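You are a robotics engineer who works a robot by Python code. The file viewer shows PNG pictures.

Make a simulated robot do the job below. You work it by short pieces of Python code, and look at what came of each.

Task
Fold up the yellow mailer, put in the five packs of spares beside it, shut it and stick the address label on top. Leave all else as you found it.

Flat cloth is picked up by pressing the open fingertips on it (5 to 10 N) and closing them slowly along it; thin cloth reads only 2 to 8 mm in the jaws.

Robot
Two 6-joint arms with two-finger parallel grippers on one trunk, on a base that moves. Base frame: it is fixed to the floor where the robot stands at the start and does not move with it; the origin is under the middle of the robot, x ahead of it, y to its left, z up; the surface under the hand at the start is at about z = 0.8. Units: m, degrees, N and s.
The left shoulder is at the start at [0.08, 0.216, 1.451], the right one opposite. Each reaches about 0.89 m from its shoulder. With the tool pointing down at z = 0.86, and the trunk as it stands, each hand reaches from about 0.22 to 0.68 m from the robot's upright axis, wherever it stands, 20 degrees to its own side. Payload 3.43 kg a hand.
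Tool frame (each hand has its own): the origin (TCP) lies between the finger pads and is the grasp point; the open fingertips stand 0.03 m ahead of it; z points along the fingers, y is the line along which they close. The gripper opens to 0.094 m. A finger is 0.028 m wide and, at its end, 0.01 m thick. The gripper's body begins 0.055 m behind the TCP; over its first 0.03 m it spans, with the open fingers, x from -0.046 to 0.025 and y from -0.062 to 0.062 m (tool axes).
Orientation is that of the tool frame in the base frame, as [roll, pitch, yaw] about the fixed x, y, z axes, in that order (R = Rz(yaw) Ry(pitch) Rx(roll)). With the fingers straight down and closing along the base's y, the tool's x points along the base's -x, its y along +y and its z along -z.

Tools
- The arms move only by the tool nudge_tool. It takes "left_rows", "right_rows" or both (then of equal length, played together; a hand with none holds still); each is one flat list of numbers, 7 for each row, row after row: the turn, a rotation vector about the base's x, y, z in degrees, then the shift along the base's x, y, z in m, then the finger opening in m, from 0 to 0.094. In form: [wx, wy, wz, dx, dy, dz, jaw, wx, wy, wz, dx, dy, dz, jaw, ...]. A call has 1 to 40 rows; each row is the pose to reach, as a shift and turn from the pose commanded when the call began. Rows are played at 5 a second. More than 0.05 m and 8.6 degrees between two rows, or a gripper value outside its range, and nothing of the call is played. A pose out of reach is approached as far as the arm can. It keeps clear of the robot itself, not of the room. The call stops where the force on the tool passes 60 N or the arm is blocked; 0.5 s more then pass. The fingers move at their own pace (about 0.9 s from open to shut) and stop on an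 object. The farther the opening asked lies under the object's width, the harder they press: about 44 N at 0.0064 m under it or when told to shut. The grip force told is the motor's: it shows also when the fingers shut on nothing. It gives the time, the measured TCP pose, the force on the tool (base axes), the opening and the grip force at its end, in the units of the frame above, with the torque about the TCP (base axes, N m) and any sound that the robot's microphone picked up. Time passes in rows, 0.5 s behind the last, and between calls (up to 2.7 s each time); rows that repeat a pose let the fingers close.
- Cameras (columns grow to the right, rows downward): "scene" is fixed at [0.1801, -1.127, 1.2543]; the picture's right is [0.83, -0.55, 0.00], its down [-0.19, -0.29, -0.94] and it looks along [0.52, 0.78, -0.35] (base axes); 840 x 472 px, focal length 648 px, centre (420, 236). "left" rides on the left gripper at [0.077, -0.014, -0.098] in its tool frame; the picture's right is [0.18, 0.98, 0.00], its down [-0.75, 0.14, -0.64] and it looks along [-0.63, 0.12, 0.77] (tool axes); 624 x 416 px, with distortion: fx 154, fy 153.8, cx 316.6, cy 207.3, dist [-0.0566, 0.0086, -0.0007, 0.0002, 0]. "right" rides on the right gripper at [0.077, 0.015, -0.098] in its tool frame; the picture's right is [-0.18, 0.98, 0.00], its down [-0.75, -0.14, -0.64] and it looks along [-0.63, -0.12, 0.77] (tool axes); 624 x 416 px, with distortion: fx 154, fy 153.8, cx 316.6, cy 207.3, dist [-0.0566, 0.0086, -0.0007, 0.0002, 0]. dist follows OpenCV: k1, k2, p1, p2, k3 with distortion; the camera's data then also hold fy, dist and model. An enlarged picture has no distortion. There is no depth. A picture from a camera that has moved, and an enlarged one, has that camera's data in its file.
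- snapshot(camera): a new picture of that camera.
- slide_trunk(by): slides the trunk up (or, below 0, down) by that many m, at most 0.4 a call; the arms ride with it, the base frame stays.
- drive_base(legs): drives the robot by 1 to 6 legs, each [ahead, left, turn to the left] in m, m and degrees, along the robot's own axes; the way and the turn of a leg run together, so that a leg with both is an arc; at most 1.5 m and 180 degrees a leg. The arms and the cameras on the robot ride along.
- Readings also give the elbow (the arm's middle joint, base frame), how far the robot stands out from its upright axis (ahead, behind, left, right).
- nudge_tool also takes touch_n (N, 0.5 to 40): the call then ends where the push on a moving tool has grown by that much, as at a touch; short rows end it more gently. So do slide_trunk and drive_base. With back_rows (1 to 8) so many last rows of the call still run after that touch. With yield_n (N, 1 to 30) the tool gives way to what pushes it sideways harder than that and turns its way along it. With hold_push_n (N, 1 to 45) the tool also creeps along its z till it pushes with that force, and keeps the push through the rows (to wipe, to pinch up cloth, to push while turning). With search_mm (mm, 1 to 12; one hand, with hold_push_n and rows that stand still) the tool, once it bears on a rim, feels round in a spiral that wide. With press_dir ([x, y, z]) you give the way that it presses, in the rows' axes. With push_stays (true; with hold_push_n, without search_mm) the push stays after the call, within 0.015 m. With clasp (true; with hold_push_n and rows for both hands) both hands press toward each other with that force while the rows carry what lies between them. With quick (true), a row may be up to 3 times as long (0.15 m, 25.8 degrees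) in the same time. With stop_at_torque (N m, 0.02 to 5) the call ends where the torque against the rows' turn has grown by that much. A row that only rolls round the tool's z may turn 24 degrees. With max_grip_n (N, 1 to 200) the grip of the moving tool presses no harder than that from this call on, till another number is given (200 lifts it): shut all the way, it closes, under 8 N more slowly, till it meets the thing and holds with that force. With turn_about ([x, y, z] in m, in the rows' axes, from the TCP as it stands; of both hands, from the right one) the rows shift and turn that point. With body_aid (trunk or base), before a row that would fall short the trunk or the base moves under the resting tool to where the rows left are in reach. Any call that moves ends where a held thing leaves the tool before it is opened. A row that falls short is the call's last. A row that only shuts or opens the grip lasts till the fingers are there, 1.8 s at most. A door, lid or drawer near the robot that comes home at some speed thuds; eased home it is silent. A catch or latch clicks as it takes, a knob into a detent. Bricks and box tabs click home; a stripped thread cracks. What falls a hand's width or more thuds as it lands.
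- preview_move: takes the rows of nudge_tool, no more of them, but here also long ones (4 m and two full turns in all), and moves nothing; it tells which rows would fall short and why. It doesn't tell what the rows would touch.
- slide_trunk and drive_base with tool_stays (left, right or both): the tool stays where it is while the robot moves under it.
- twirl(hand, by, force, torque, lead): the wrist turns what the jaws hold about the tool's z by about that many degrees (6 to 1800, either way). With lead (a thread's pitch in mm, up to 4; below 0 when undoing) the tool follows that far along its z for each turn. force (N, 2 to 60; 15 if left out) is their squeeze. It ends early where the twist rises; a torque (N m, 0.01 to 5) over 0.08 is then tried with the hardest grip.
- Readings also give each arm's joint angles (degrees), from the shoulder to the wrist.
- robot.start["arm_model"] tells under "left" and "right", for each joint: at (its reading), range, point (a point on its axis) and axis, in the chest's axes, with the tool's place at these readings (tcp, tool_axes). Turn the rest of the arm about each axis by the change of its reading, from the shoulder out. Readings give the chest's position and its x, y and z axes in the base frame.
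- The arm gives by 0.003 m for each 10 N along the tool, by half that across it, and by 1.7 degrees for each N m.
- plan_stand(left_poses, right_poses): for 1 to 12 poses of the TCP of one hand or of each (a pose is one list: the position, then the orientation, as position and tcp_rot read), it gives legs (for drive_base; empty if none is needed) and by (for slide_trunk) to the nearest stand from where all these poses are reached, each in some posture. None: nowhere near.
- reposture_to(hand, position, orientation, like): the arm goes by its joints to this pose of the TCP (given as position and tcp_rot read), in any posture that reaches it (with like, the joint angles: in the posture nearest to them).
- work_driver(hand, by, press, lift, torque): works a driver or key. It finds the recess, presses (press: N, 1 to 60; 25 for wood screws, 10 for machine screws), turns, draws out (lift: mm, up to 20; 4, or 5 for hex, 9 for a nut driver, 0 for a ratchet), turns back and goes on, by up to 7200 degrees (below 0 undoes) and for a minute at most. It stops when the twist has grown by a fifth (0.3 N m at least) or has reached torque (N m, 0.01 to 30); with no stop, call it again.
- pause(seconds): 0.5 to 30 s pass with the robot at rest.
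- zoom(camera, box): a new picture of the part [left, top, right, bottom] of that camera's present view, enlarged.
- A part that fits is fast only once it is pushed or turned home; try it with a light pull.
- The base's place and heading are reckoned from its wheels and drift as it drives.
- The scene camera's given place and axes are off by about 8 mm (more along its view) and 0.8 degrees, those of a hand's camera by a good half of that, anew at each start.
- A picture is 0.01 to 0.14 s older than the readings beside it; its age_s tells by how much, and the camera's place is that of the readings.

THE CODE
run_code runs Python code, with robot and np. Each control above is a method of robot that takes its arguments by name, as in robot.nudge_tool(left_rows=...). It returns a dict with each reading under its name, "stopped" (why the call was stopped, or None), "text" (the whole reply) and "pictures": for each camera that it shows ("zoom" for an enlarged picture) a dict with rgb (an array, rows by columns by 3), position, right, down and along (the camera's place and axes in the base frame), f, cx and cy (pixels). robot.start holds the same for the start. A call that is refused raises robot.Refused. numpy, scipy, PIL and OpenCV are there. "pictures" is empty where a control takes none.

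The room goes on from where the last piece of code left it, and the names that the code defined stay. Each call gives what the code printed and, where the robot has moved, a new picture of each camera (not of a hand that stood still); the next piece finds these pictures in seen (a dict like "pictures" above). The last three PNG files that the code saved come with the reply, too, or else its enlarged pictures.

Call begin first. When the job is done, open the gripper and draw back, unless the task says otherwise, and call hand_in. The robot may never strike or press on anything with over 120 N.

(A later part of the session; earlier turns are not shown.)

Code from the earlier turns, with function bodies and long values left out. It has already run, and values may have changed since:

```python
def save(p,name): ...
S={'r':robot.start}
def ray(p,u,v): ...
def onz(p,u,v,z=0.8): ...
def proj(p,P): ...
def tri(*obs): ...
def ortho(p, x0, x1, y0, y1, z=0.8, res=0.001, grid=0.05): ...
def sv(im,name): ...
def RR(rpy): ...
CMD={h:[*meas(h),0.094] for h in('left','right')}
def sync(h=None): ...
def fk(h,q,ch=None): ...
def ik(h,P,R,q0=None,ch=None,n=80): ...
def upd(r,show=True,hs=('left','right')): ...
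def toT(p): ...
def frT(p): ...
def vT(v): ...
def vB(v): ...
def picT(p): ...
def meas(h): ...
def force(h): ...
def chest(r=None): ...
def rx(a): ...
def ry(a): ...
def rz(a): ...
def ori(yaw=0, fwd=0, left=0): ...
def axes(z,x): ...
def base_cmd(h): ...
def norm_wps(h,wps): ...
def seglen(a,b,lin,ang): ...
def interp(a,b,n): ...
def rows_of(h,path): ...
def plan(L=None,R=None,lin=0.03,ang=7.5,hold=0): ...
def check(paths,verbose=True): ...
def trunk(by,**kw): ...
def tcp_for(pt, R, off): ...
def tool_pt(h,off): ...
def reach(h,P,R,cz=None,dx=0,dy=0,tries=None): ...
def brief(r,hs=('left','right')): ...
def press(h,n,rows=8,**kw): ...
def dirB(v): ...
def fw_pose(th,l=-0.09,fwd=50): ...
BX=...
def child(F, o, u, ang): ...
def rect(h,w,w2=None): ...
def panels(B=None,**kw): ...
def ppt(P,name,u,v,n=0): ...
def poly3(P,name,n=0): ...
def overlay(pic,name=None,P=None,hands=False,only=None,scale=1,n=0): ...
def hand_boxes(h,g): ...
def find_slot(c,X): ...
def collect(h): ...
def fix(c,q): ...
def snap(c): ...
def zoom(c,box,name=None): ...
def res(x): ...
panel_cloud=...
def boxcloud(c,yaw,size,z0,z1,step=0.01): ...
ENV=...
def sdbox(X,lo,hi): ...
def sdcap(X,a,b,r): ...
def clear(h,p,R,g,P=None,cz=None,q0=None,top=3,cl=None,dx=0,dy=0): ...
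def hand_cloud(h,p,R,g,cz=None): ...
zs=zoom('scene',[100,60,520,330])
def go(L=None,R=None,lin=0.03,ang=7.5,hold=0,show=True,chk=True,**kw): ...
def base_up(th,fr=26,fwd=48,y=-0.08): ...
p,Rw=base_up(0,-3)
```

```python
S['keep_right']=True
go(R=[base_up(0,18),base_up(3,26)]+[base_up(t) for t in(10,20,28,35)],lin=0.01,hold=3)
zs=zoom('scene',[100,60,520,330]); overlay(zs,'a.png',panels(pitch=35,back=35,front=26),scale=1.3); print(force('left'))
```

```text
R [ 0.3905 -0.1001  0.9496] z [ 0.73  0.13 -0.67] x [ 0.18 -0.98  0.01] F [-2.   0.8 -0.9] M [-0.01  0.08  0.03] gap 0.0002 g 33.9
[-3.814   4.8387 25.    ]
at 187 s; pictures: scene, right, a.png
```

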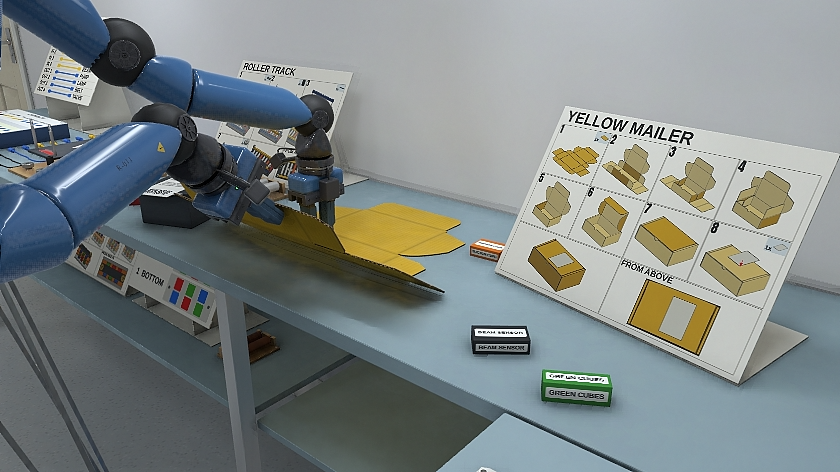

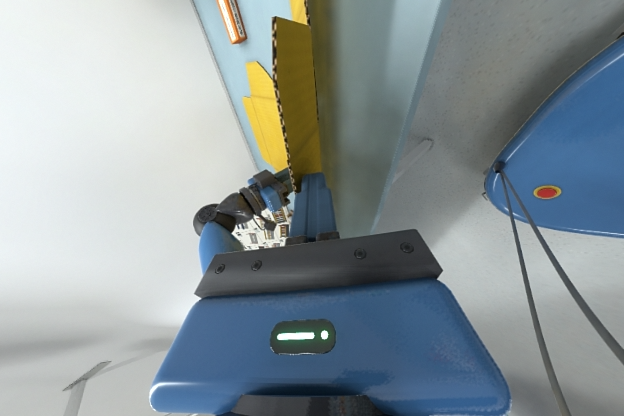

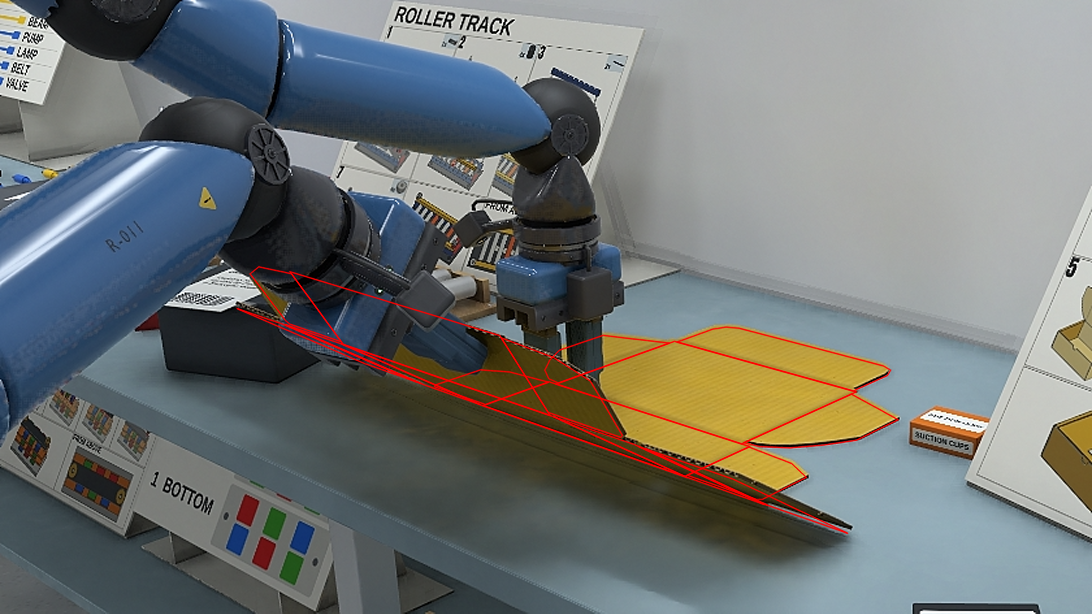

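```python
go(R=[base_up(t) for t in(42,49,55)],lin=0.01,hold=5)
zs=zoom('scene',[100,60,520,330]); overlay(zs,'a.png',panels(pitch=55,back=55,front=26),scale=1.3); print(force('left'))
go(R=[base_up(t) for t in(45,35,25,18)],lin=0.012,hold=2)
zs=zoom('scene',[100,60,520,330]); overlay(zs,'b.png',panels(pitch=28,back=28,front=19),scale=1.3); print(force('left'))
```

```text
R [ 0.4456 -0.0982  0.9946] z [ 0.73  0.13 -0.67] x [ 0.18 -0.98  0.01] F [-2.2  1.   0.4] M [0.01 0.02 0.  ] gap 0.0002 g 34.0
[-2.8528  4.5631 26.4   ]
  R [ 0.3569 -0.1002  0.8999] z [ 0.73  0.13 -0.67] x [ 0.18 -0.98  0.01] F [ 0.6 -0.9  0.3] M [ 0.03 -0.02  0.02] gap 0.0002 g 34.2
[-4.2282  2.6688 25.6   ]
at 192 s; pictures: scene, right, a.png, b.png
```

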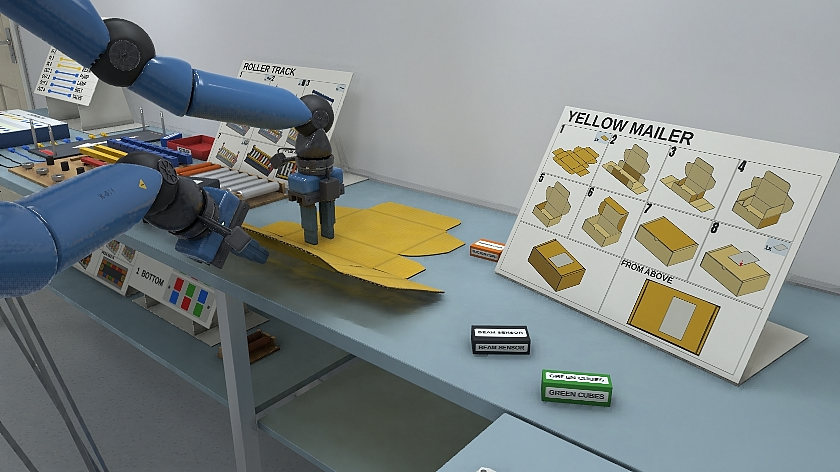

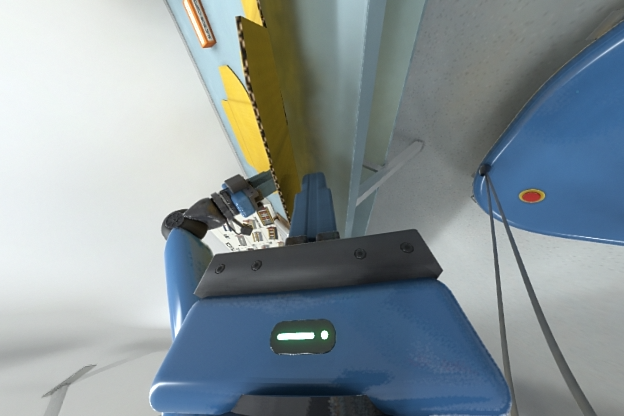

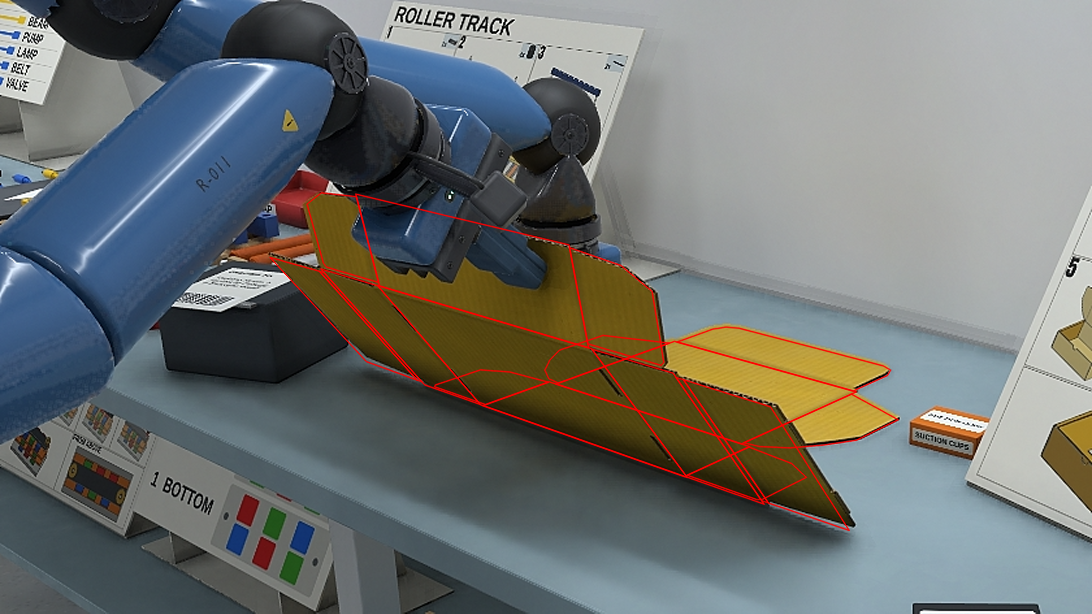

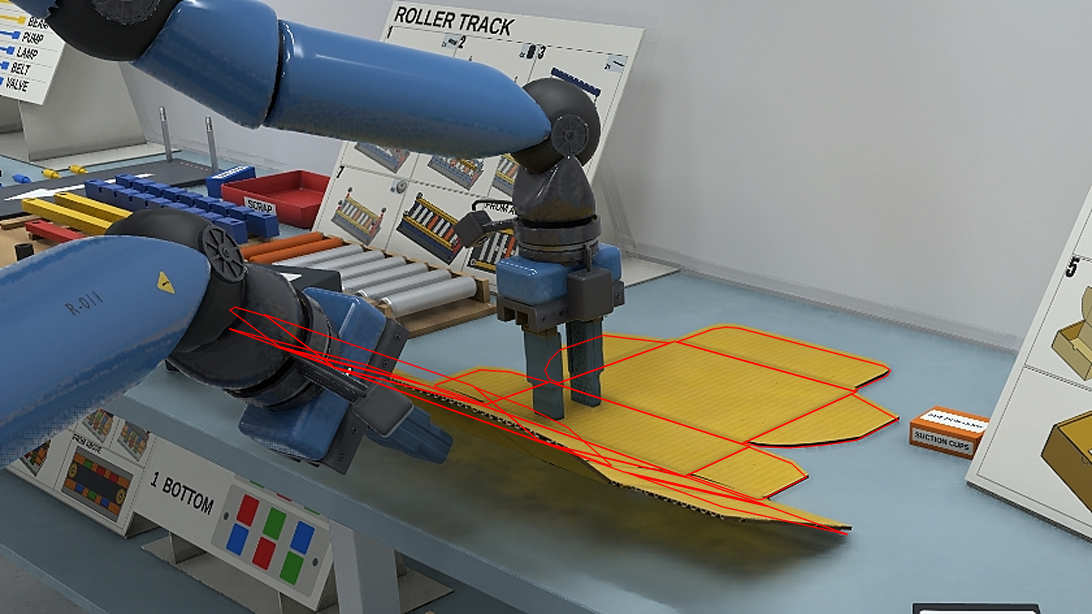

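```python
S['keep_right']=False
p=meas('right')[0]
go(R=[(p+[-0.025,-0.02,0.0],None),([0.33,-0.22,0.98],None),([0.45,-0.34,1.0],ori(45,25))])
go(L=[(meas('left')[0]+[0,0,0.012],None)],lin=0.003)
go(L=[([0.60,0.05,0.93],None)],lin=0.02)
zs=zoom('scene',[100,60,520,330]); overlay(zs,'b.png',panels(pitch=23,back=23,front=19),scale=1.3)
F0=panels()['base'][0]
def bpt(x,y,z=0): return (panels(pitch=0)['base'][0]@np.array([x,y,z,1.]))[:3]
def hold_pose(x,y,R):
    z=min(R.apply([sx*0.014,0,0.03])[2] for sx in(-1,1))
    p=tcp_for(bpt(x,y,0.0015),R,[0,0,0.03]); p[2]=0.803-z; return p,R
for yaw,fwd,x in((0,25,-0.035),(0,35,-0.035),(0,35,-0.02),(0,30,-0.045),(-180,35,-0.03),(-180,45,-0.03)):
    hp=hold_pose(x,0.01,ori(yaw,fwd))
    cl=panel_cloud(panels(back=118,lid=15,dR=15)); cl.pop('base')
    print(yaw,fwd,x,clear('left',*hp,0.094,cl=cl,top=5))
```

```text
right hand would fall short: row 7, 8, 9, 10, 11, 12, 13, 14, 15 (row 7: the arm would meet the robot's body; short by 0.008 m and 0.0 degrees; another posture of the arm reaches the last pose; with body_aid the robot looks for a place from which the rows are in reach)
Traceback (most recent call last):
  File "code37", line 4, in <module>
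    go(R=[(p+[-0.025,-0.02,0.0],None),([0.33,-0.22,0.98],None),([0.45,-0.34,1.0],ori(45,25))])
    ~~^^^^^^^^^^^^^^^^^^^^^^^^^^^^^^^^^^^^^^^^^^^^^^^^^^^^^^^^^^^^^^^^^^^^^^^^^^^^^^^^^^^^^^^^
  File "code33", line 11, in go
    if 'short by' in pv['text'] or 'would meet' in pv['text']: print(pv['text']); raise RuntimeError('preview short')
                                                                                  ^^^^^^^^^^^^^^^^^^^^^^^^^^^^^^^^^^^
RuntimeError: preview short
at 192 s; pictures: scene
```

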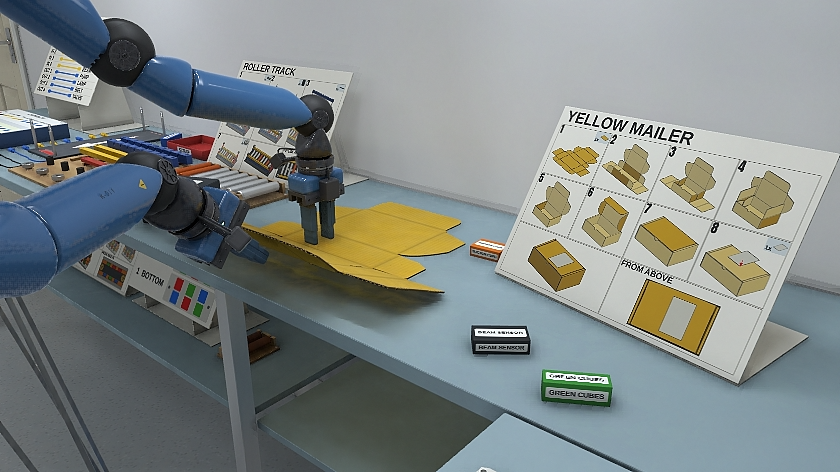

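```python
p=meas('right')[0]
go(R=[(p+[-0.022,-0.01,0.0],None),([0.335,-0.12,0.97],None),([0.39,-0.16,1.0],None),([0.47,-0.30,1.0],ori(45,25))])
go(L=[(meas('left')[0]+[0,0,0.012],None)],lin=0.003)
go(L=[([0.60,0.05,0.93],None)],lin=0.02)
zs=zoom('scene',[100,60,520,330]); overlay(zs,'b.png',panels(pitch=23,back=23,front=19),scale=1.3)
def bpt(x,y,z=0): return (panels(pitch=0)['base'][0]@np.array([x,y,z,1.]))[:3]
def hold_pose(x,y,R):
    z=min(R.apply([sx*0.014,0,0.03])[2] for sx in(-1,1))
    p=tcp_for(bpt(x,y,0.0015),R,[0,0,0.03]); p[2]=0.803-z; return p,R
for yaw,fwd,x in((0,25,-0.035),(0,35,-0.035),(0,35,-0.02),(0,30,-0.045),(-180,35,-0.03),(-180,45,-0.03)):
    hp=hold_pose(x,0.01,ori(yaw,fwd))
    cl=panel_cloud(panels(back=118,lid=15,dR=15)); cl.pop('base')
    print(yaw,fwd,x,clear('left',*hp,0.094,cl=cl,top=5))
```

```text
R [ 0.4724 -0.2992  0.9988] z [ 0.42  0.   -0.91] x [-0.64 -0.7  -0.3 ] F [-0.6  0.6 -0.2] M [-0.01  0.01  0.  ] gap 0.0002 g 34.4
  L [0.605  0.0382 0.8412] z [ 0.    0.01 -1.  ] x [0.   1.   0.01] F [-0.3 -0.1  0.1] M [0.   0.01 0.  ] gap 0.03 g 0.0
  L [0.6013 0.0499 0.9288] z [ 0.  0. -1.] x [0. 1. 0.] F [ 0.9 -0.5 -1.2] M [0.03 0.02 0.04] gap 0.03 g 0.0
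0 25 -0.035 (np.float64(0.0), [-38, 0, 0, 92, -16, -73, 40], {'fore': (-27, 'tuck'), 'bbox': (-13, 'lid'), 'wr': (-5, 'tuck'), 'f': (3, 'table'), 'house': (8, 'lid')})
0 35 -0.035 (np.float64(0.0), [-41, -4, 0, 93, -25, -64, 48], {'f': (3, 'table'), 'bbox': (7, 'tuck'), 'fore': (12, 'tuck'), 'F': (23, 'table'), 'wr': (23, 'tuck')})
0 35 -0.02 (np.float64(0.0), [-40, -2, 0, 91, -24, -63, 46], {'bbox': (-4, 'lid'), 'fore': (-2, 'tuck'), 'f': (3, 'table'), 'wr': (12, 'tuck'), 'body': (19, 'lid')})
0 30 -0.045 (np.float64(0.0), [-41, -3, 0, 94, -20, -69, 44], {'fore': (3, 'tuck'), 'f': (3, 'table'), 'bbox': (3, 'lid'), 'wr': (15, 'tuck'), 'F': (22, 'front')})
-180 35 -0.03 (np.float64(0.0), [-41, -3, 0, 92, -25, -64, -133], {'cam': (-12, 'lid'), 'brk': (-9, 'tuck'), 'f': (3, 'table'), 'fore': (7, 'tuck'), 'wr': (19, 'tuck')})
-180 45 -0.03 (np.float64(0.0), [-45, -6, 0, 91, -37, -56, -122], {'cam': (-13, 'lid'), 'f': (3, 'table'), 'brk': (8, 'tuck'), 'bbox': (14, 'front'), 'F': (20, 'table')})
at 200 s; pictures: scene, right, left, b.png
```

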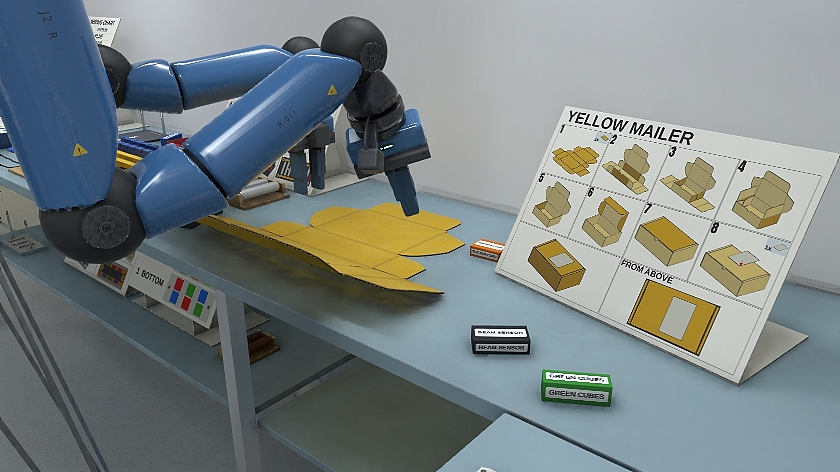

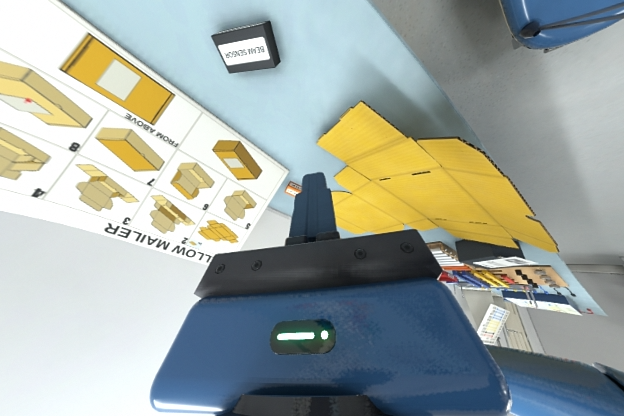

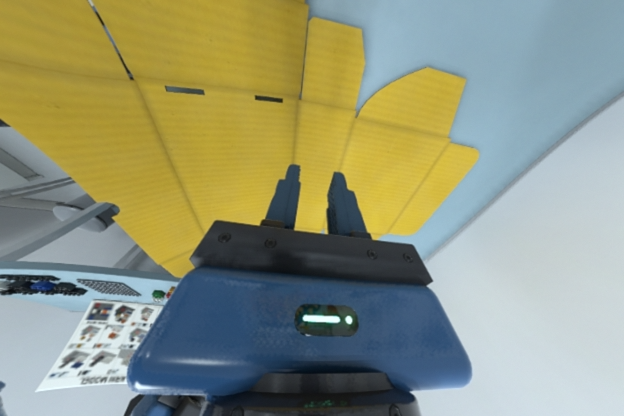

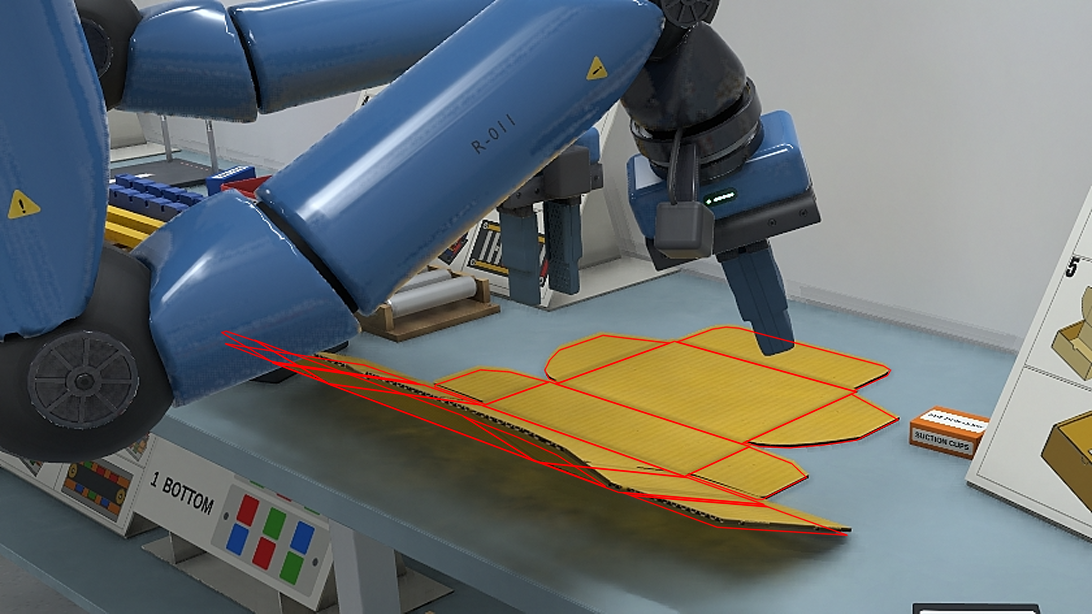

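```python
Rh=ori(-90)
def pd(th):
    P=panels(pitch=th,back=th); return tcp_for(ppt(P,'base',-0.05,0.0,0.0015),Rh,[0,-0.04,0.03]),Rh
print(Rh.apply([0,-1,0]))
p,_=pd(27)
go(L=[([0.52,0.0,0.93],Rh,0.06),(p,Rh)],hold=1)
go(L=[pd(t) for t in(20,12,6,2)],lin=0.005)
p=CMD['left'][0]
go(L=[(p+[0,0,-0.012],Rh)],lin=0.002,touch_n=4)
press('left',22)
zs=zoom('scene',[100,60,520,330]); overlay(zs,'b.png',panels(back=24,front=19),scale=1.3)
overlay(snap('left'),'a.png',panels(back=24,front=19),scale=1.6);
```

```text
[-1. -0.  0.]
  L [ 0.4998 -0.0123  0.8918] z [-0.  0. -1.] x [0. 1. 0.] F [ 0.5 -0.7  0. ] M [-0.02 -0.02 -0.01] gap 0.0603 g 0.1
  L [ 0.4859 -0.0138  0.8368] z [ 0.   -0.01 -1.  ] x [-0.    1.   -0.01] F [-0.7  0.3  0.2] M [-0.01  0.   -0.02] gap 0.0603 g 0.1
  L [ 0.4875 -0.0151  0.8322] z [ 0.   -0.01 -1.  ] x [-0.    1.   -0.01] F [0.7 0.7 0.7] M [-0.    0.02  0.01] gap 0.0603 g 0.0
  STOPPED stopped in row 4 (left hand): the force on the tool changed by as much as was asked; the commanded pose now li
  L [ 0.4876 -0.0153  0.8319] z [ 0. -0. -1.] x [ 0.  1. -0.] F [-4.1  3.2 24. ] M [ 0.17  0.29 -0.03] gap 0.0602 g 0.3
at 207 s; pictures: scene, left, b.png, a.png
```

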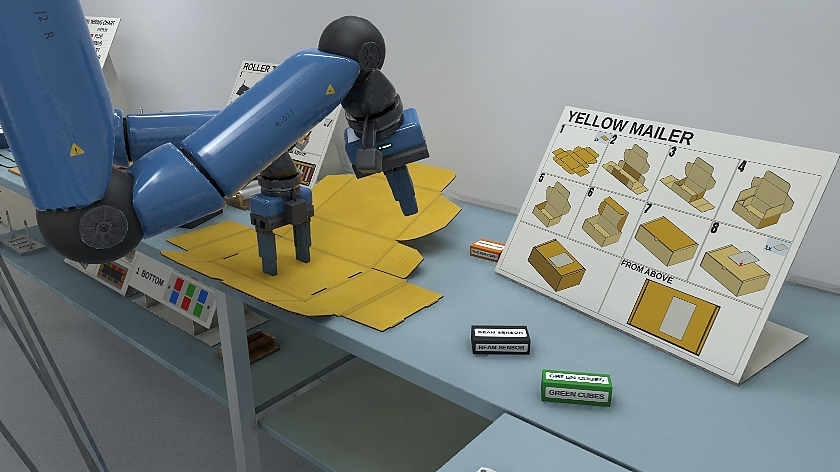

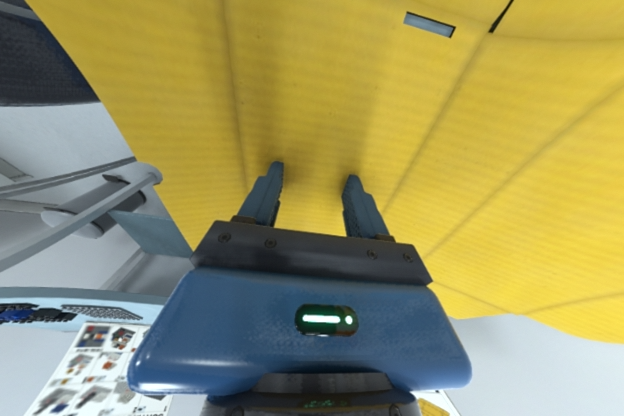

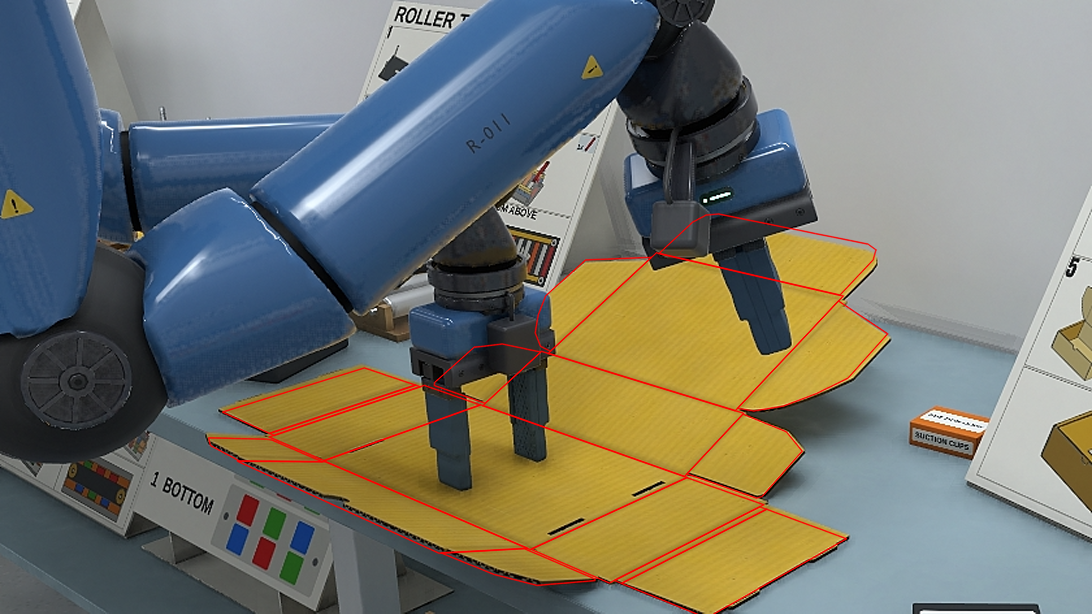

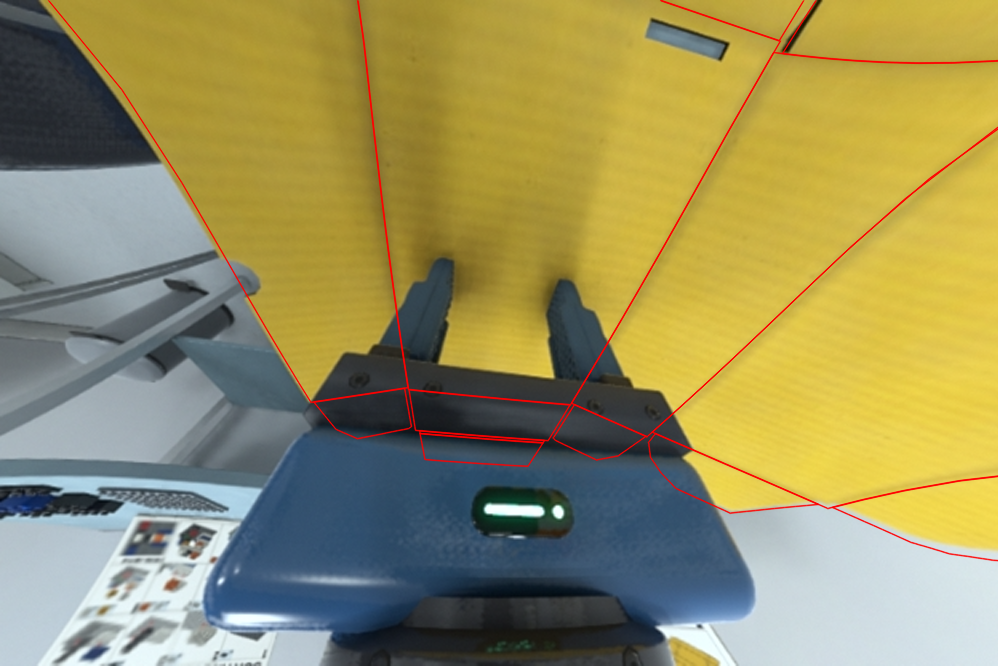

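```python
sc=snap('scene')
b0=onz(sc,495,272,0.803); b1=onz(sc,739,384,0.803); d=(b1-b0)/np.linalg.norm(b1-b0)
o,v=ray(sc,566,106); t0=o+v*((b0-o)@d)/(v@d); print(b0,b1,t0)
ENV['board']=np.array([b0+(b1-b0)*s+(t0-b0)*t for s in np.linspace(0,1,45) for t in np.linspace(0,1,30)])
c0=onz(sc,312,196,0.803); dd=np.array([0,1.,0]); o,v=ray(sc,353,72); t1=o+v*((c0-o)@dd)/(v@dd); print(c0,t1)
ENV['board2']=np.array([c0+dd*0.42*s+(t1-c0)*t for s in np.linspace(0,1,45) for t in np.linspace(0,1,30)])
ENV['orange']=boxcloud((0.757,-0.252),8,(0.04,0.075),0.8,0.83)
ENV['black']=boxcloud((0.50,-0.435),-48,(0.08,0.036),0.8,0.83)
ENV['green']=boxcloud((0.47,-0.57),-58,(0.078,0.027),0.8,0.83)
BX['back']=24; BX['front']=20
Rr=axes([0.33,0.82,-0.47],[-1,0,0.15])
def lid_pose(th,el=1.0,gap=0.0,R=Rr,over=0.028):
    P=panels(back=th,lid=13*el,dR=15*el); E=ppt(P,'dR',0.066,0.09); e=P['dR'][0][:3,1]; n=P['dR'][0][:3,2]
    z=R.apply([0,0,1]); m=np.cross(z,e); m/=np.linalg.norm(m); m*=-np.sign(m@n)
    ml=R.inv().apply(m); rad=abs(ml[0])*0.014+abs(ml[1])*0.011+0.0015
    return tcp_for(E+m*(rad+gap),R,[0,0,0.03-over]),R,P
for th,el,g in((24,0,0.008),(35,1,0),(60,1,0),(85,1,0),(100,1,0),(118,1,0)):
    p,R,P=lid_pose(th,el,g); print(th,np.round(p,3),clear('right',p,R,0,P,top=5))
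p,R,P=lid_pose(24,0,0.008); z=R.apply([0,0,1]); print(clear('right',p-z*0.05,R,0,P,top=5))
for th in(80,85,90): print(clear('left',*meas('left'),0.06,lid_pose(th)[2],top=5))
```

```text
[ 0.6979 -0.2993  0.803 ] [ 0.6141 -0.7093  0.803 ] [ 0.8453 -0.3294  1.0633]
[0.7812 0.2639 0.803 ] [0.9268 0.2639 1.0671]
24 [ 0.733 -0.2    0.85 ] (np.float64(0.0715), [14, 51, 0, 3, 68, -62, -31], {'bbox': (-12, 'board'), 'house': (-8, 'board'), 'body': (1, 'board'), 'F': (4, 'dR'), 'wr': (5, 'board')})
35 [ 0.695 -0.195  0.913] (np.float64(0.0123), [15, 52, 0, 5, 68, -69, -29], {'F': (-3, 'dR'), 'f': (2, 'dR'), 'body': (42, 'board'), 'bbox': (43, 'board'), 'house': (51, 'board')})
60 [ 0.637 -0.194  0.953] (np.float64(0.0001), [16, 27, 0, 59, 62, -84, -3], {'F': (-1, 'dR'), 'f': (2, 'dR'), 'body': (45, 'dR'), 'house': (75, 'dR'), 'bbox': (82, 'dR')})
85 [ 0.567 -0.191  0.965] (np.float64(0.0), [19, 15, 0, 81, 62, -90, 4], {'F': (0, 'dR'), 'f': (0, 'dR'), 'body': (41, 'dR'), 'house': (71, 'dR'), 'cam': (82, 'dR')})
100 [ 0.528 -0.19   0.959] (np.float64(0.0), [20, 8, 0, 88, 62, -92, 4], {'F': (-1, 'dR'), 'f': (0, 'dR'), 'body': (39, 'dR'), 'house': (69, 'dR'), 'cam': (77, 'dR')})
118 [ 0.482 -0.186  0.937] (np.float64(0.0), [22, 1, 0, 92, 62, -92, 1], {'f': (-3, 'dR'), 'F': (-2, 'dR'), 'body': (39, 'dR'), 'house': (69, 'dR'), 'cam': (76, 'dR')})
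(np.float64(0.056), [18, 53, 0, 2, 67, -67, -32], {'body': (-6, 'board'), 'bbox': (-2, 'board'), 'house': (6, 'board'), 'f': (19, 'orange'), 'wr': (22, 'board')})
(np.float64(0.0), [-29, 19, 0, 70, 0, -89, -61], {'f': (-1, 'base'), 'F': (24, 'base'), 'fore': (34, 'tuck'), 'house': (39, 'lid'), 'body': (44, 'lid')})
(np.float64(0.0), [-29, 19, 0, 70, 0, -89, -61], {'f': (-1, 'base'), 'fore': (13, 'tuck'), 'F': (24, 'base'), 'house': (26, 'lid'), 'wr': (29, 'lid')})
(np.float64(0.0), [-29, 19, 0, 70, 0, -89, -61], {'fore': (-9, 'tuck'), 'f': (-1, 'base'), 'wr': (11, 'lid'), 'house': (12, 'lid'), 'body': (23, 'lid')})
at 207 s; pictures: none, as the robot has not moved
```

```python
def rod(az,dip,xup=0.15):
    z=[np.cos(np.radians(dip))*np.cos(np.radians(az)),np.cos(np.radians(dip))*np.sin(np.radians(az)),-np.sin(np.radians(dip))]
    h=np.array([np.sin(np.radians(az)),-np.cos(np.radians(az)),0]); up=np.cross(h,z)
    return np.array(z),h,up
def rodR(az,dip,roll):
    # roll 0: camera up; 90: camera to the right of the pointing direction; -90: to its left; 180: below
    z,h,up=rod(az,dip); return axes(z,up*np.cos(np.radians(roll))+h*np.sin(np.radians(roll)))
def lid_pose(th,el=1.0,gap=0.0,R=Rr,over=0.028,r=0.075):
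    P=panels(back=th,lid=13*el,dR=15*el); E=ppt(P,'dR',0.066,r); e=P['dR'][0][:3,1]; n=P['dR'][0][:3,2]
    z=R.apply([0,0,1]); m=np.cross(z,e); m/=np.linalg.norm(m); m*=-np.sign(m@n)
    ml=R.inv().apply(m); rad=abs(ml[0])*0.014+abs(ml[1])*0.011+0.0015
    return tcp_for(E+m*(rad+gap),R,[0,0,0.03-over]),R,P
for az in(45,55,62):
  for dip in(20,28):
    for roll in(-90,0,90):
        R=rodR(az,dip,roll); p,R,P=lid_pose(23,0,0.006,R); print(az,dip,roll,np.round(p,3),clear('right',p,R,0,P,top=5))
```

```text
45 20 -90 [ 0.719 -0.202  0.843] (np.float64(0.0328), [13, 43, 0, 7, 94, -50, -36], {'F': (3, 'dR'), 'f': (6, 'orange'), 'bbox': (12, 'board'), 'body': (13, 'board'), 'house': (23, 'table')})
45 20 0 [ 0.719 -0.202  0.843] (np.float64(0.679), [13, 40, 0, 13, 95, -52, -172], {'F': (3, 'dR'), 'f': (7, 'dR'), 'bbox': (8, 'table'), 'body': (11, 'board'), 'house': (21, 'board')})
45 20 90 [ 0.719 -0.202  0.843] (np.float64(0.1884), [13, 40, 0, 12, 93, -50, -172], {'cam': (-7, 'board'), 'F': (3, 'dR'), 'f': (6, 'orange'), 'body': (15, 'table'), 'house': (23, 'table')})
45 28 -90 [ 0.718 -0.204  0.845] (np.float64(0.0207), [12, 44, 0, 8, 83, -47, -26], {'F': (3, 'dR'), 'f': (5, 'orange'), 'body': (16, 'board'), 'bbox': (17, 'board'), 'house': (35, 'board')})
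45 28 0 [ 0.718 -0.204  0.845] (np.float64(0.6332), [12, 41, 0, 15, 82, -48, -172], {'F': (3, 'dR'), 'f': (7, 'dR'), 'body': (15, 'board'), 'bbox': (23, 'table'), 'house': (29, 'board')})
45 28 90 [ 0.718 -0.204  0.845] (np.float64(0.166), [12, 40, 0, 17, 79, -47, -172], {'cam': (-3, 'board'), 'F': (3, 'dR'), 'f': (5, 'orange'), 'body': (22, 'eBR'), 'brk': (34, 'board')})
55 20 -90 [ 0.72  -0.2    0.842] (np.float64(0.0517), [14, 46, 0, 4, 86, -58, -35], {'bbox': (1, 'board'), 'body': (1, 'board'), 'F': (2, 'dR'), 'f': (8, 'dR'), 'house': (10, 'board')})
55 20 0 [ 0.72  -0.2    0.841] (np.float64(0.6597), [15, 40, 0, 15, 88, -60, -172], {'body': (2, 'board'), 'F': (3, 'dR'), 'house': (5, 'board'), 'bbox': (6, 'table'), 'f': (7, 'dR')})
55 20 90 [ 0.72  -0.2    0.842] (np.float64(0.2117), [14, 45, 0, 5, 88, -58, -172], {'cam': (-22, 'board'), 'F': (2, 'dR'), 'brk': (5, 'board'), 'f': (8, 'dR'), 'body': (14, 'table')})
55 28 -90 [ 0.719 -0.202  0.844] (np.float64(0.0395), [14, 47, 0, 5, 76, -54, -27], {'F': (2, 'dR'), 'bbox': (4, 'board'), 'body': (6, 'board'), 'f': (7, 'orange'), 'house': (17, 'board')})
55 28 0 [ 0.719 -0.202  0.843] (np.float64(0.6409), [14, 43, 0, 12, 79, -56, -172], {'F': (3, 'dR'), 'body': (5, 'board'), 'f': (7, 'dR'), 'house': (11, 'board'), 'bbox': (21, 'table')})
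55 28 90 [ 0.719 -0.202  0.844] (np.float64(0.1781), [14, 39, 0, 23, 72, -56, -172], {'cam': (-17, 'board'), 'F': (2, 'dR'), 'f': (7, 'orange'), 'brk': (12, 'board'), 'body': (24, 'board')})
62 20 -90 [ 0.72  -0.198  0.841] (np.float64(0.0662), [15, 47, 0, 3, 81, -62, -34], {'bbox': (-5, 'board'), 'body': (-1, 'board'), 'house': (0, 'board'), 'F': (3, 'dR'), 'f': (8, 'dR')})
62 20 0 [ 0.72  -0.199  0.84 ] (np.float64(0.0672), [15, 40, 0, 20, 77, -64, 65], {'house': (-4, 'board'), 'body': (-1, 'board'), 'F': (3, 'orange'), 'bbox': (5, 'table'), 'f': (7, 'dR')})
62 20 90 [ 0.72  -0.198  0.841] (np.float64(0.217), [15, 37, 0, 24, 78, -64, -172], {'cam': (-13, 'board'), 'brk': (-3, 'board'), 'F': (3, 'dR'), 'house': (7, 'board'), 'f': (8, 'dR')})
62 28 -90 [ 0.719 -0.2    0.843] (np.float64(0.0537), [14, 49, 0, 4, 72, -59, -28], {'bbox': (-1, 'board'), 'body': (0, 'board'), 'F': (2, 'dR'), 'house': (7, 'board'), 'f': (8, 'dR')})
62 28 0 [ 0.72  -0.201  0.842] (np.float64(0.0535), [14, 50, 0, 2, 73, -58, 60], {'body': (-2, 'board'), 'house': (1, 'board'), 'F': (2, 'orange'), 'f': (7, 'dR'), 'bbox': (13, 'board')})
62 28 90 [ 0.719 -0.2    0.843] (np.float64(0.1992), [14, 42, 0, 18, 70, -61, -169], {'cam': (-17, 'board'), 'brk': (-1, 'board'), 'F': (2, 'dR'), 'f': (8, 'dR'), 'house': (14, 'board')})
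at 207 s; pictures: none, as the robot has not moved
```

```python
DU=np.array([[0.035,0.018],[0.052,0.039],[0.066,0.063],[0.066,0.119]])
def lid_pose(th,el=1.0,gap=0.0,R=Rr,over=0.025,r=0.075):
    P=panels(back=th,lid=13*el,dR=15*el); f=lambda r:ppt(P,'dR',np.interp(r,DU[:,1],DU[:,0]),r)
    E=f(r); e=f(r+0.004)-f(r-0.004); n=P['dR'][0][:3,2]
    z=R.apply([0,0,1]); m=np.cross(z,e); m/=np.linalg.norm(m); m*=-np.sign(m@n)
    ml=R.inv().apply(m); rad=abs(ml[0])*0.014+abs(ml[1])*0.011+0.0015
    return tcp_for(E+m*(rad+gap),R,[0,0,0.03-over]),R,P
q0=[10,40,0,20,70,-45,0]
for az in(25,35,45):
  for dip in(20,28):
    for roll in(-90,-45,0):
        R=rodR(az,dip,roll); p,R,P=lid_pose(23,0,0.004,R,r=0.05); print(az,dip,roll,np.round(p,3),clear('right',p,R,0,P,top=5,q0=q0))
```

```text
25 20 -90 [ 0.684 -0.192  0.834] (np.float64(0.0001), [8, 24, 0, 37, 100, -31, -24], {'body': (-4, 'eBR'), 'F': (1, 'dR'), 'f': (6, 'dR'), 'house': (9, 'eBR'), 'wr': (34, 'iR')})
25 20 -45 [ 0.684 -0.192  0.835] (np.float64(0.0001), [7, 23, 0, 37, 100, -31, 21], {'body': (-10, 'table'), 'house': (2, 'table'), 'bbox': (4, 'table'), 'F': (4, 'dR'), 'f': (4, 'dR')})
25 20 0 [ 0.684 -0.193  0.833] (np.float64(0.0), [8, 24, 0, 36, 101, -31, 65], {'body': (-7, 'eBR'), 'bbox': (-2, 'table'), 'F': (1, 'dR'), 'f': (5, 'dR'), 'house': (16, 'eBR')})
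25 28 -90 [ 0.683 -0.194  0.836] (np.float64(0.0), [7, 21, 0, 47, 72, -30, 5], {'F': (0, 'dR'), 'body': (2, 'eBR'), 'f': (5, 'dR'), 'house': (24, 'eBR'), 'bbox': (54, 'table')})
25 28 -45 [ 0.683 -0.193  0.837] (np.float64(0.0002), [7, 21, 0, 47, 71, -30, 50], {'body': (3, 'table'), 'F': (4, 'dR'), 'f': (4, 'dR'), 'bbox': (19, 'table'), 'house': (19, 'table')})
25 28 0 [ 0.683 -0.195  0.835] (np.float64(0.0), [7, 21, 0, 47, 72, -30, 94], {'F': (1, 'dR'), 'body': (3, 'eBR'), 'f': (5, 'dR'), 'bbox': (13, 'table'), 'house': (31, 'eBR')})
35 20 -90 [ 0.686 -0.192  0.834] (np.float64(0.0002), [11, 36, 0, 14, 103, -44, -38], {'F': (1, 'dR'), 'f': (5, 'dR'), 'body': (5, 'table'), 'house': (14, 'table'), 'wr': (34, 'iR')})
35 20 -45 [ 0.686 -0.192  0.833] (np.float64(0.0004), [11, 36, 0, 12, 104, -44, 6], {'body': (-12, 'table'), 'house': (1, 'table'), 'bbox': (2, 'table'), 'F': (3, 'dR'), 'f': (4, 'dR')})
35 20 0 [ 0.686 -0.192  0.832] (np.float64(0.0009), [11, 36, 0, 12, 104, -44, 51], {'body': (-6, 'eBR'), 'bbox': (-3, 'table'), 'F': (2, 'dR'), 'f': (5, 'dR'), 'house': (18, 'eBR')})
35 28 -90 [ 0.684 -0.193  0.835] (np.float64(0.0), [10, 27, 0, 37, 77, -40, -8], {'F': (1, 'dR'), 'f': (5, 'dR'), 'body': (11, 'eBR'), 'house': (29, 'table'), 'bbox': (53, 'table')})
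35 28 -45 [ 0.684 -0.193  0.835] (np.float64(0.0001), [10, 27, 0, 37, 77, -40, 37], {'body': (1, 'table'), 'F': (2, 'dR'), 'f': (4, 'dR'), 'bbox': (17, 'table'), 'house': (18, 'table')})
35 28 0 [ 0.684 -0.194  0.834] (np.float64(0.0), [10, 27, 0, 36, 77, -40, 82], {'F': (2, 'dR'), 'body': (4, 'eBR'), 'f': (5, 'dR'), 'bbox': (12, 'table'), 'house': (32, 'eBR')})
45 20 -90 [ 0.687 -0.191  0.833] (np.float64(0.0193), [13, 39, 0, 11, 95, -52, -36], {'F': (0, 'dR'), 'f': (5, 'dR'), 'body': (5, 'table'), 'house': (14, 'table'), 'wr': (34, 'iR')})
45 20 -45 [ 0.687 -0.192  0.832] (np.float64(0.0184), [13, 34, 0, 20, 91, -51, 15], {'body': (-13, 'table'), 'house': (0, 'table'), 'bbox': (1, 'table'), 'F': (2, 'dR'), 'f': (4, 'dR')})
45 20 0 [ 0.687 -0.192  0.832] (np.float64(0.0186), [13, 41, 0, 6, 96, -52, 51], {'bbox': (-3, 'table'), 'body': (0, 'eBR'), 'F': (2, 'dR'), 'f': (4, 'dR'), 'house': (24, 'table')})
45 28 -90 [ 0.686 -0.192  0.835] (np.float64(0.0029), [12, 39, 0, 14, 83, -48, -25], {'F': (0, 'dR'), 'f': (5, 'dR'), 'body': (17, 'table'), 'house': (29, 'table'), 'bbox': (41, 'board')})
45 28 -45 [ 0.686 -0.193  0.834] (np.float64(0.0038), [12, 38, 0, 16, 82, -48, 21], {'body': (0, 'table'), 'F': (2, 'dR'), 'f': (5, 'dR'), 'bbox': (16, 'table'), 'house': (17, 'table')})
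45 28 0 [ 0.686 -0.193  0.834] (np.float64(0.004), [12, 38, 0, 16, 82, -48, 66], {'F': (2, 'dR'), 'f': (4, 'dR'), 'body': (8, 'eBR'), 'bbox': (12, 'table'), 'house': (37, 'eBR')})
at 207 s; pictures: none, as the robot has not moved
```

```python
KEY=np.array([(23,38,32,0.052,0),(30,43,30,0.056,0.9),(40,53,27,0.064,1),(52,63,25,0.07,1),(65,72,24,0.075,1),(80,78,24,0.08,1),(100,80,24,0.08,1),(125,80,24,0.08,1)],float)
def lidp(th,gap=0,el=None):
    az,dip,r,e=[np.interp(th,KEY[:,0],KEY[:,i]) for i in(1,2,3,4)]
    return lid_pose(th,e if el is None else el,gap,rodR(az,dip,-80),r=r)
LC={'L':hand_cloud('left',*meas('left'),0.06)}
for th in(23,27,30,40,52,65,80,100,118):
    p,R,P=lidp(th); print(th,np.round(p,3),clear('right',p,R,0,P,top=5,q0=q0),clear('right',p,R,0,cl=LC,top=1,q0=q0)[2])
p,R,P=lidp(23,0.005); z=R.apply([0,0,1])
for d in([0,0,0],-z*0.02,-z*0.04,-z*0.06+[0,0,0.03]): print(clear('right',p+d,R,0,panels(back=24,lid=-2),top=5,q0=q0))
paths=plan(R=[([0.55,-0.30,0.98],R),(p-z*0.06+[0,0,0.03],R),(p-z*0.04,R),(p,R)]); check(paths)
```

```text
23 [ 0.686 -0.193  0.839] (np.float64(0.0001), [10, 28, 0, 38, 67, -43, 9], {'F': (-2, 'dR'), 'f': (1, 'dR'), 'body': (15, 'eBR'), 'house': (35, 'table'), 'bbox': (53, 'table')}) {'f': (13, 'table')}
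27 [ 0.68  -0.195  0.861] (np.float64(0.0), [11, 25, 0, 47, 64, -49, 13], {'F': (-2, 'dR'), 'f': (1, 'dR'), 'body': (33, 'eBR'), 'house': (55, 'table'), 'bbox': (68, 'board')}) {'f': (35, 'table')}
30 [ 0.671 -0.196  0.876] (np.float64(0.0001), [12, 23, 0, 53, 63, -53, 15], {'F': (-1, 'dR'), 'f': (1, 'dR'), 'body': (46, 'eBR'), 'house': (68, 'table'), 'bbox': (79, 'board')}) {'f': (49, 'orange')}
40 [ 0.664 -0.2    0.903] (np.float64(0.0001), [15, 26, 0, 51, 66, -65, 8], {'F': (-1, 'dR'), 'f': (1, 'dR'), 'body': (57, 'dR'), 'bbox': (81, 'board'), 'house': (87, 'dR')}) {'f': (71, 'orange')}
52 [ 0.646 -0.197  0.927] (np.float64(0.0), [17, 28, 0, 52, 67, -77, 5], {'F': (-2, 'dR'), 'f': (1, 'dR'), 'body': (49, 'dR'), 'house': (79, 'dR'), 'bbox': (88, 'dR')}) {'bbox': (92, 'board')}
65 [ 0.618 -0.194  0.944] (np.float64(0.0001), [18, 27, 0, 55, 66, -87, 3], {'F': (-1, 'dR'), 'f': (0, 'dR'), 'body': (44, 'dR'), 'house': (74, 'dR'), 'bbox': (86, 'dR')}) {'bbox': (112, 'board')}
80 [ 0.583 -0.192  0.956] (np.float64(0.0), [19, 24, 0, 63, 66, -95, 5], {'f': (0, 'dR'), 'F': (0, 'dR'), 'body': (42, 'dR'), 'house': (72, 'dR'), 'cam': (81, 'dR')}) {'f': (104, 'L')}
100 [ 0.532 -0.19   0.951] (np.float64(0.0), [20, 16, 0, 74, 66, -100, 6], {'f': (-3, 'dR'), 'F': (0, 'dR'), 'body': (43, 'dR'), 'house': (71, 'dR'), 'cam': (76, 'dR')}) {'f': (77, 'L')}
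118 [ 0.488 -0.187  0.93 ] (np.float64(0.0), [22, 9, 0, 80, 65, -101, 4], {'F': (-2, 'dR'), 'f': (-2, 'dR'), 'body': (44, 'dR'), 'house': (73, 'dR'), 'cam': (75, 'dR')}) {'f': (72, 'L')}
(np.float64(0.0), [10, 29, 0, 36, 69, -43, 7], {'F': (2, 'dR'), 'f': (6, 'dR'), 'body': (14, 'eBR'), 'house': (31, 'table'), 'bbox': (49, 'table')})
(np.float64(0.0), [12, 24, 0, 47, 64, -46, 13], {'f': (6, 'dR'), 'F': (18, 'dR'), 'body': (27, 'table'), 'house': (42, 'table'), 'bbox': (60, 'table')})
(np.float64(0.0001), [14, 20, 0, 54, 61, -50, 17], {'f': (14, 'dR'), 'F': (26, 'eBR'), 'body': (37, 'table'), 'house': (52, 'table'), 'bbox': (70, 'table')})
(np.float64(0.0), [15, 16, 0, 69, 55, -56, 27], {'f': (48, 'dR'), 'F': (61, 'eBR'), 'body': (78, 'table'), 'house': (93, 'table'), 'bbox': (111, 'table')})
  ik right [ 10.  29.   0.  36.  69. -43.   7.] elbow [ 0.28 -0.25  1.11] wrist [ 0.55 -0.3   0.94] min elbow z 1.05
at 207 s; pictures: none, as the robot has not moved
```

```python
go(R=[([0.55,-0.30,0.98],R),(p-z*0.06+[0,0,0.03],R),(p-z*0.04,R)])
go(R=[(p,R)],lin=0.008,hold=1)
zs=zoom('scene',[300,120,520,300]); overlay(zs,'b.png',panels(back=24,lid=-2),scale=1.3);
```

```text
R [ 0.6598 -0.219   0.8558] z [ 0.67  0.52 -0.53] x [-0.53  0.83  0.15] F [ 0.5 -0.2  0.2] M [0.01 0.01 0.04] gap 0.0002 g 34.2
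  R [ 0.6842 -0.1942  0.8375] z [ 0.67  0.52 -0.53] x [-0.53  0.83  0.15] F [ 0.1 -1.  -0.9] M [0.   0.   0.03] gap 0.0002 g 34.3
at 214 s; pictures: scene, right, b.png
```

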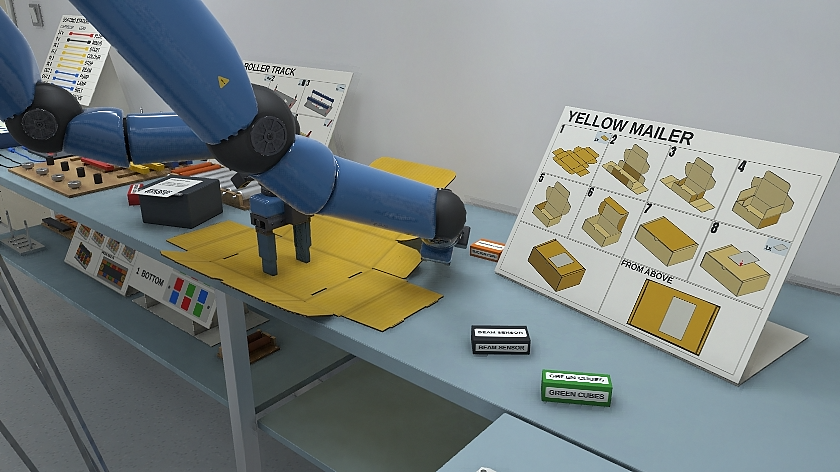

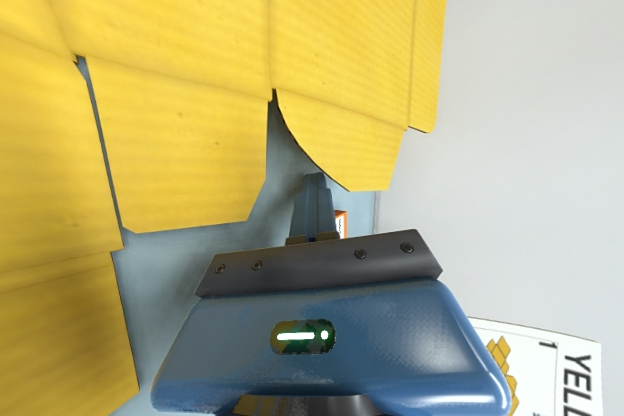

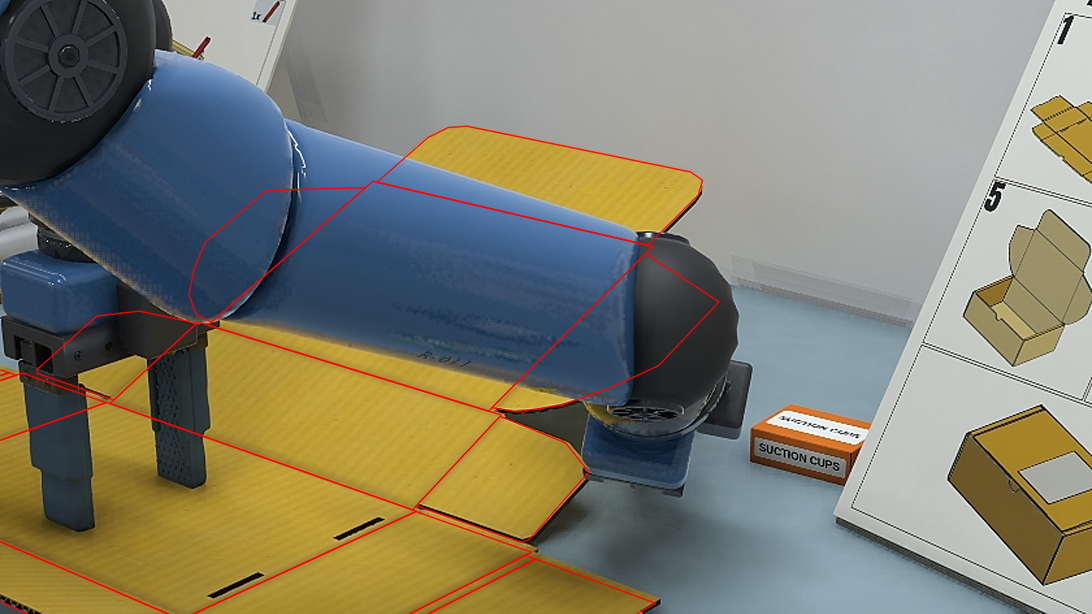

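```python
S['keep_right']=True
go(R=[lidp(t)[:2] for t in(23,27,30,35,40,46,52)],lin=0.008,ang=4,hold=3)
zs=zoom('scene',[200,40,560,310]); overlay(zs,'b.png',lidp(52)[2],scale=1.3); overlay(snap('right'),'a.png',lidp(52)[2],scale=1.5);
```

```text
R [ 0.6445 -0.1966  0.9275] z [ 0.41  0.8  -0.43] x [-0.84  0.51  0.16] F [ 1.8 -0.9 -2.4] M [-0.04 -0.02  0.02] gap 0.0002 g 34.1
at 218 s; pictures: scene, right, b.png, a.png
```

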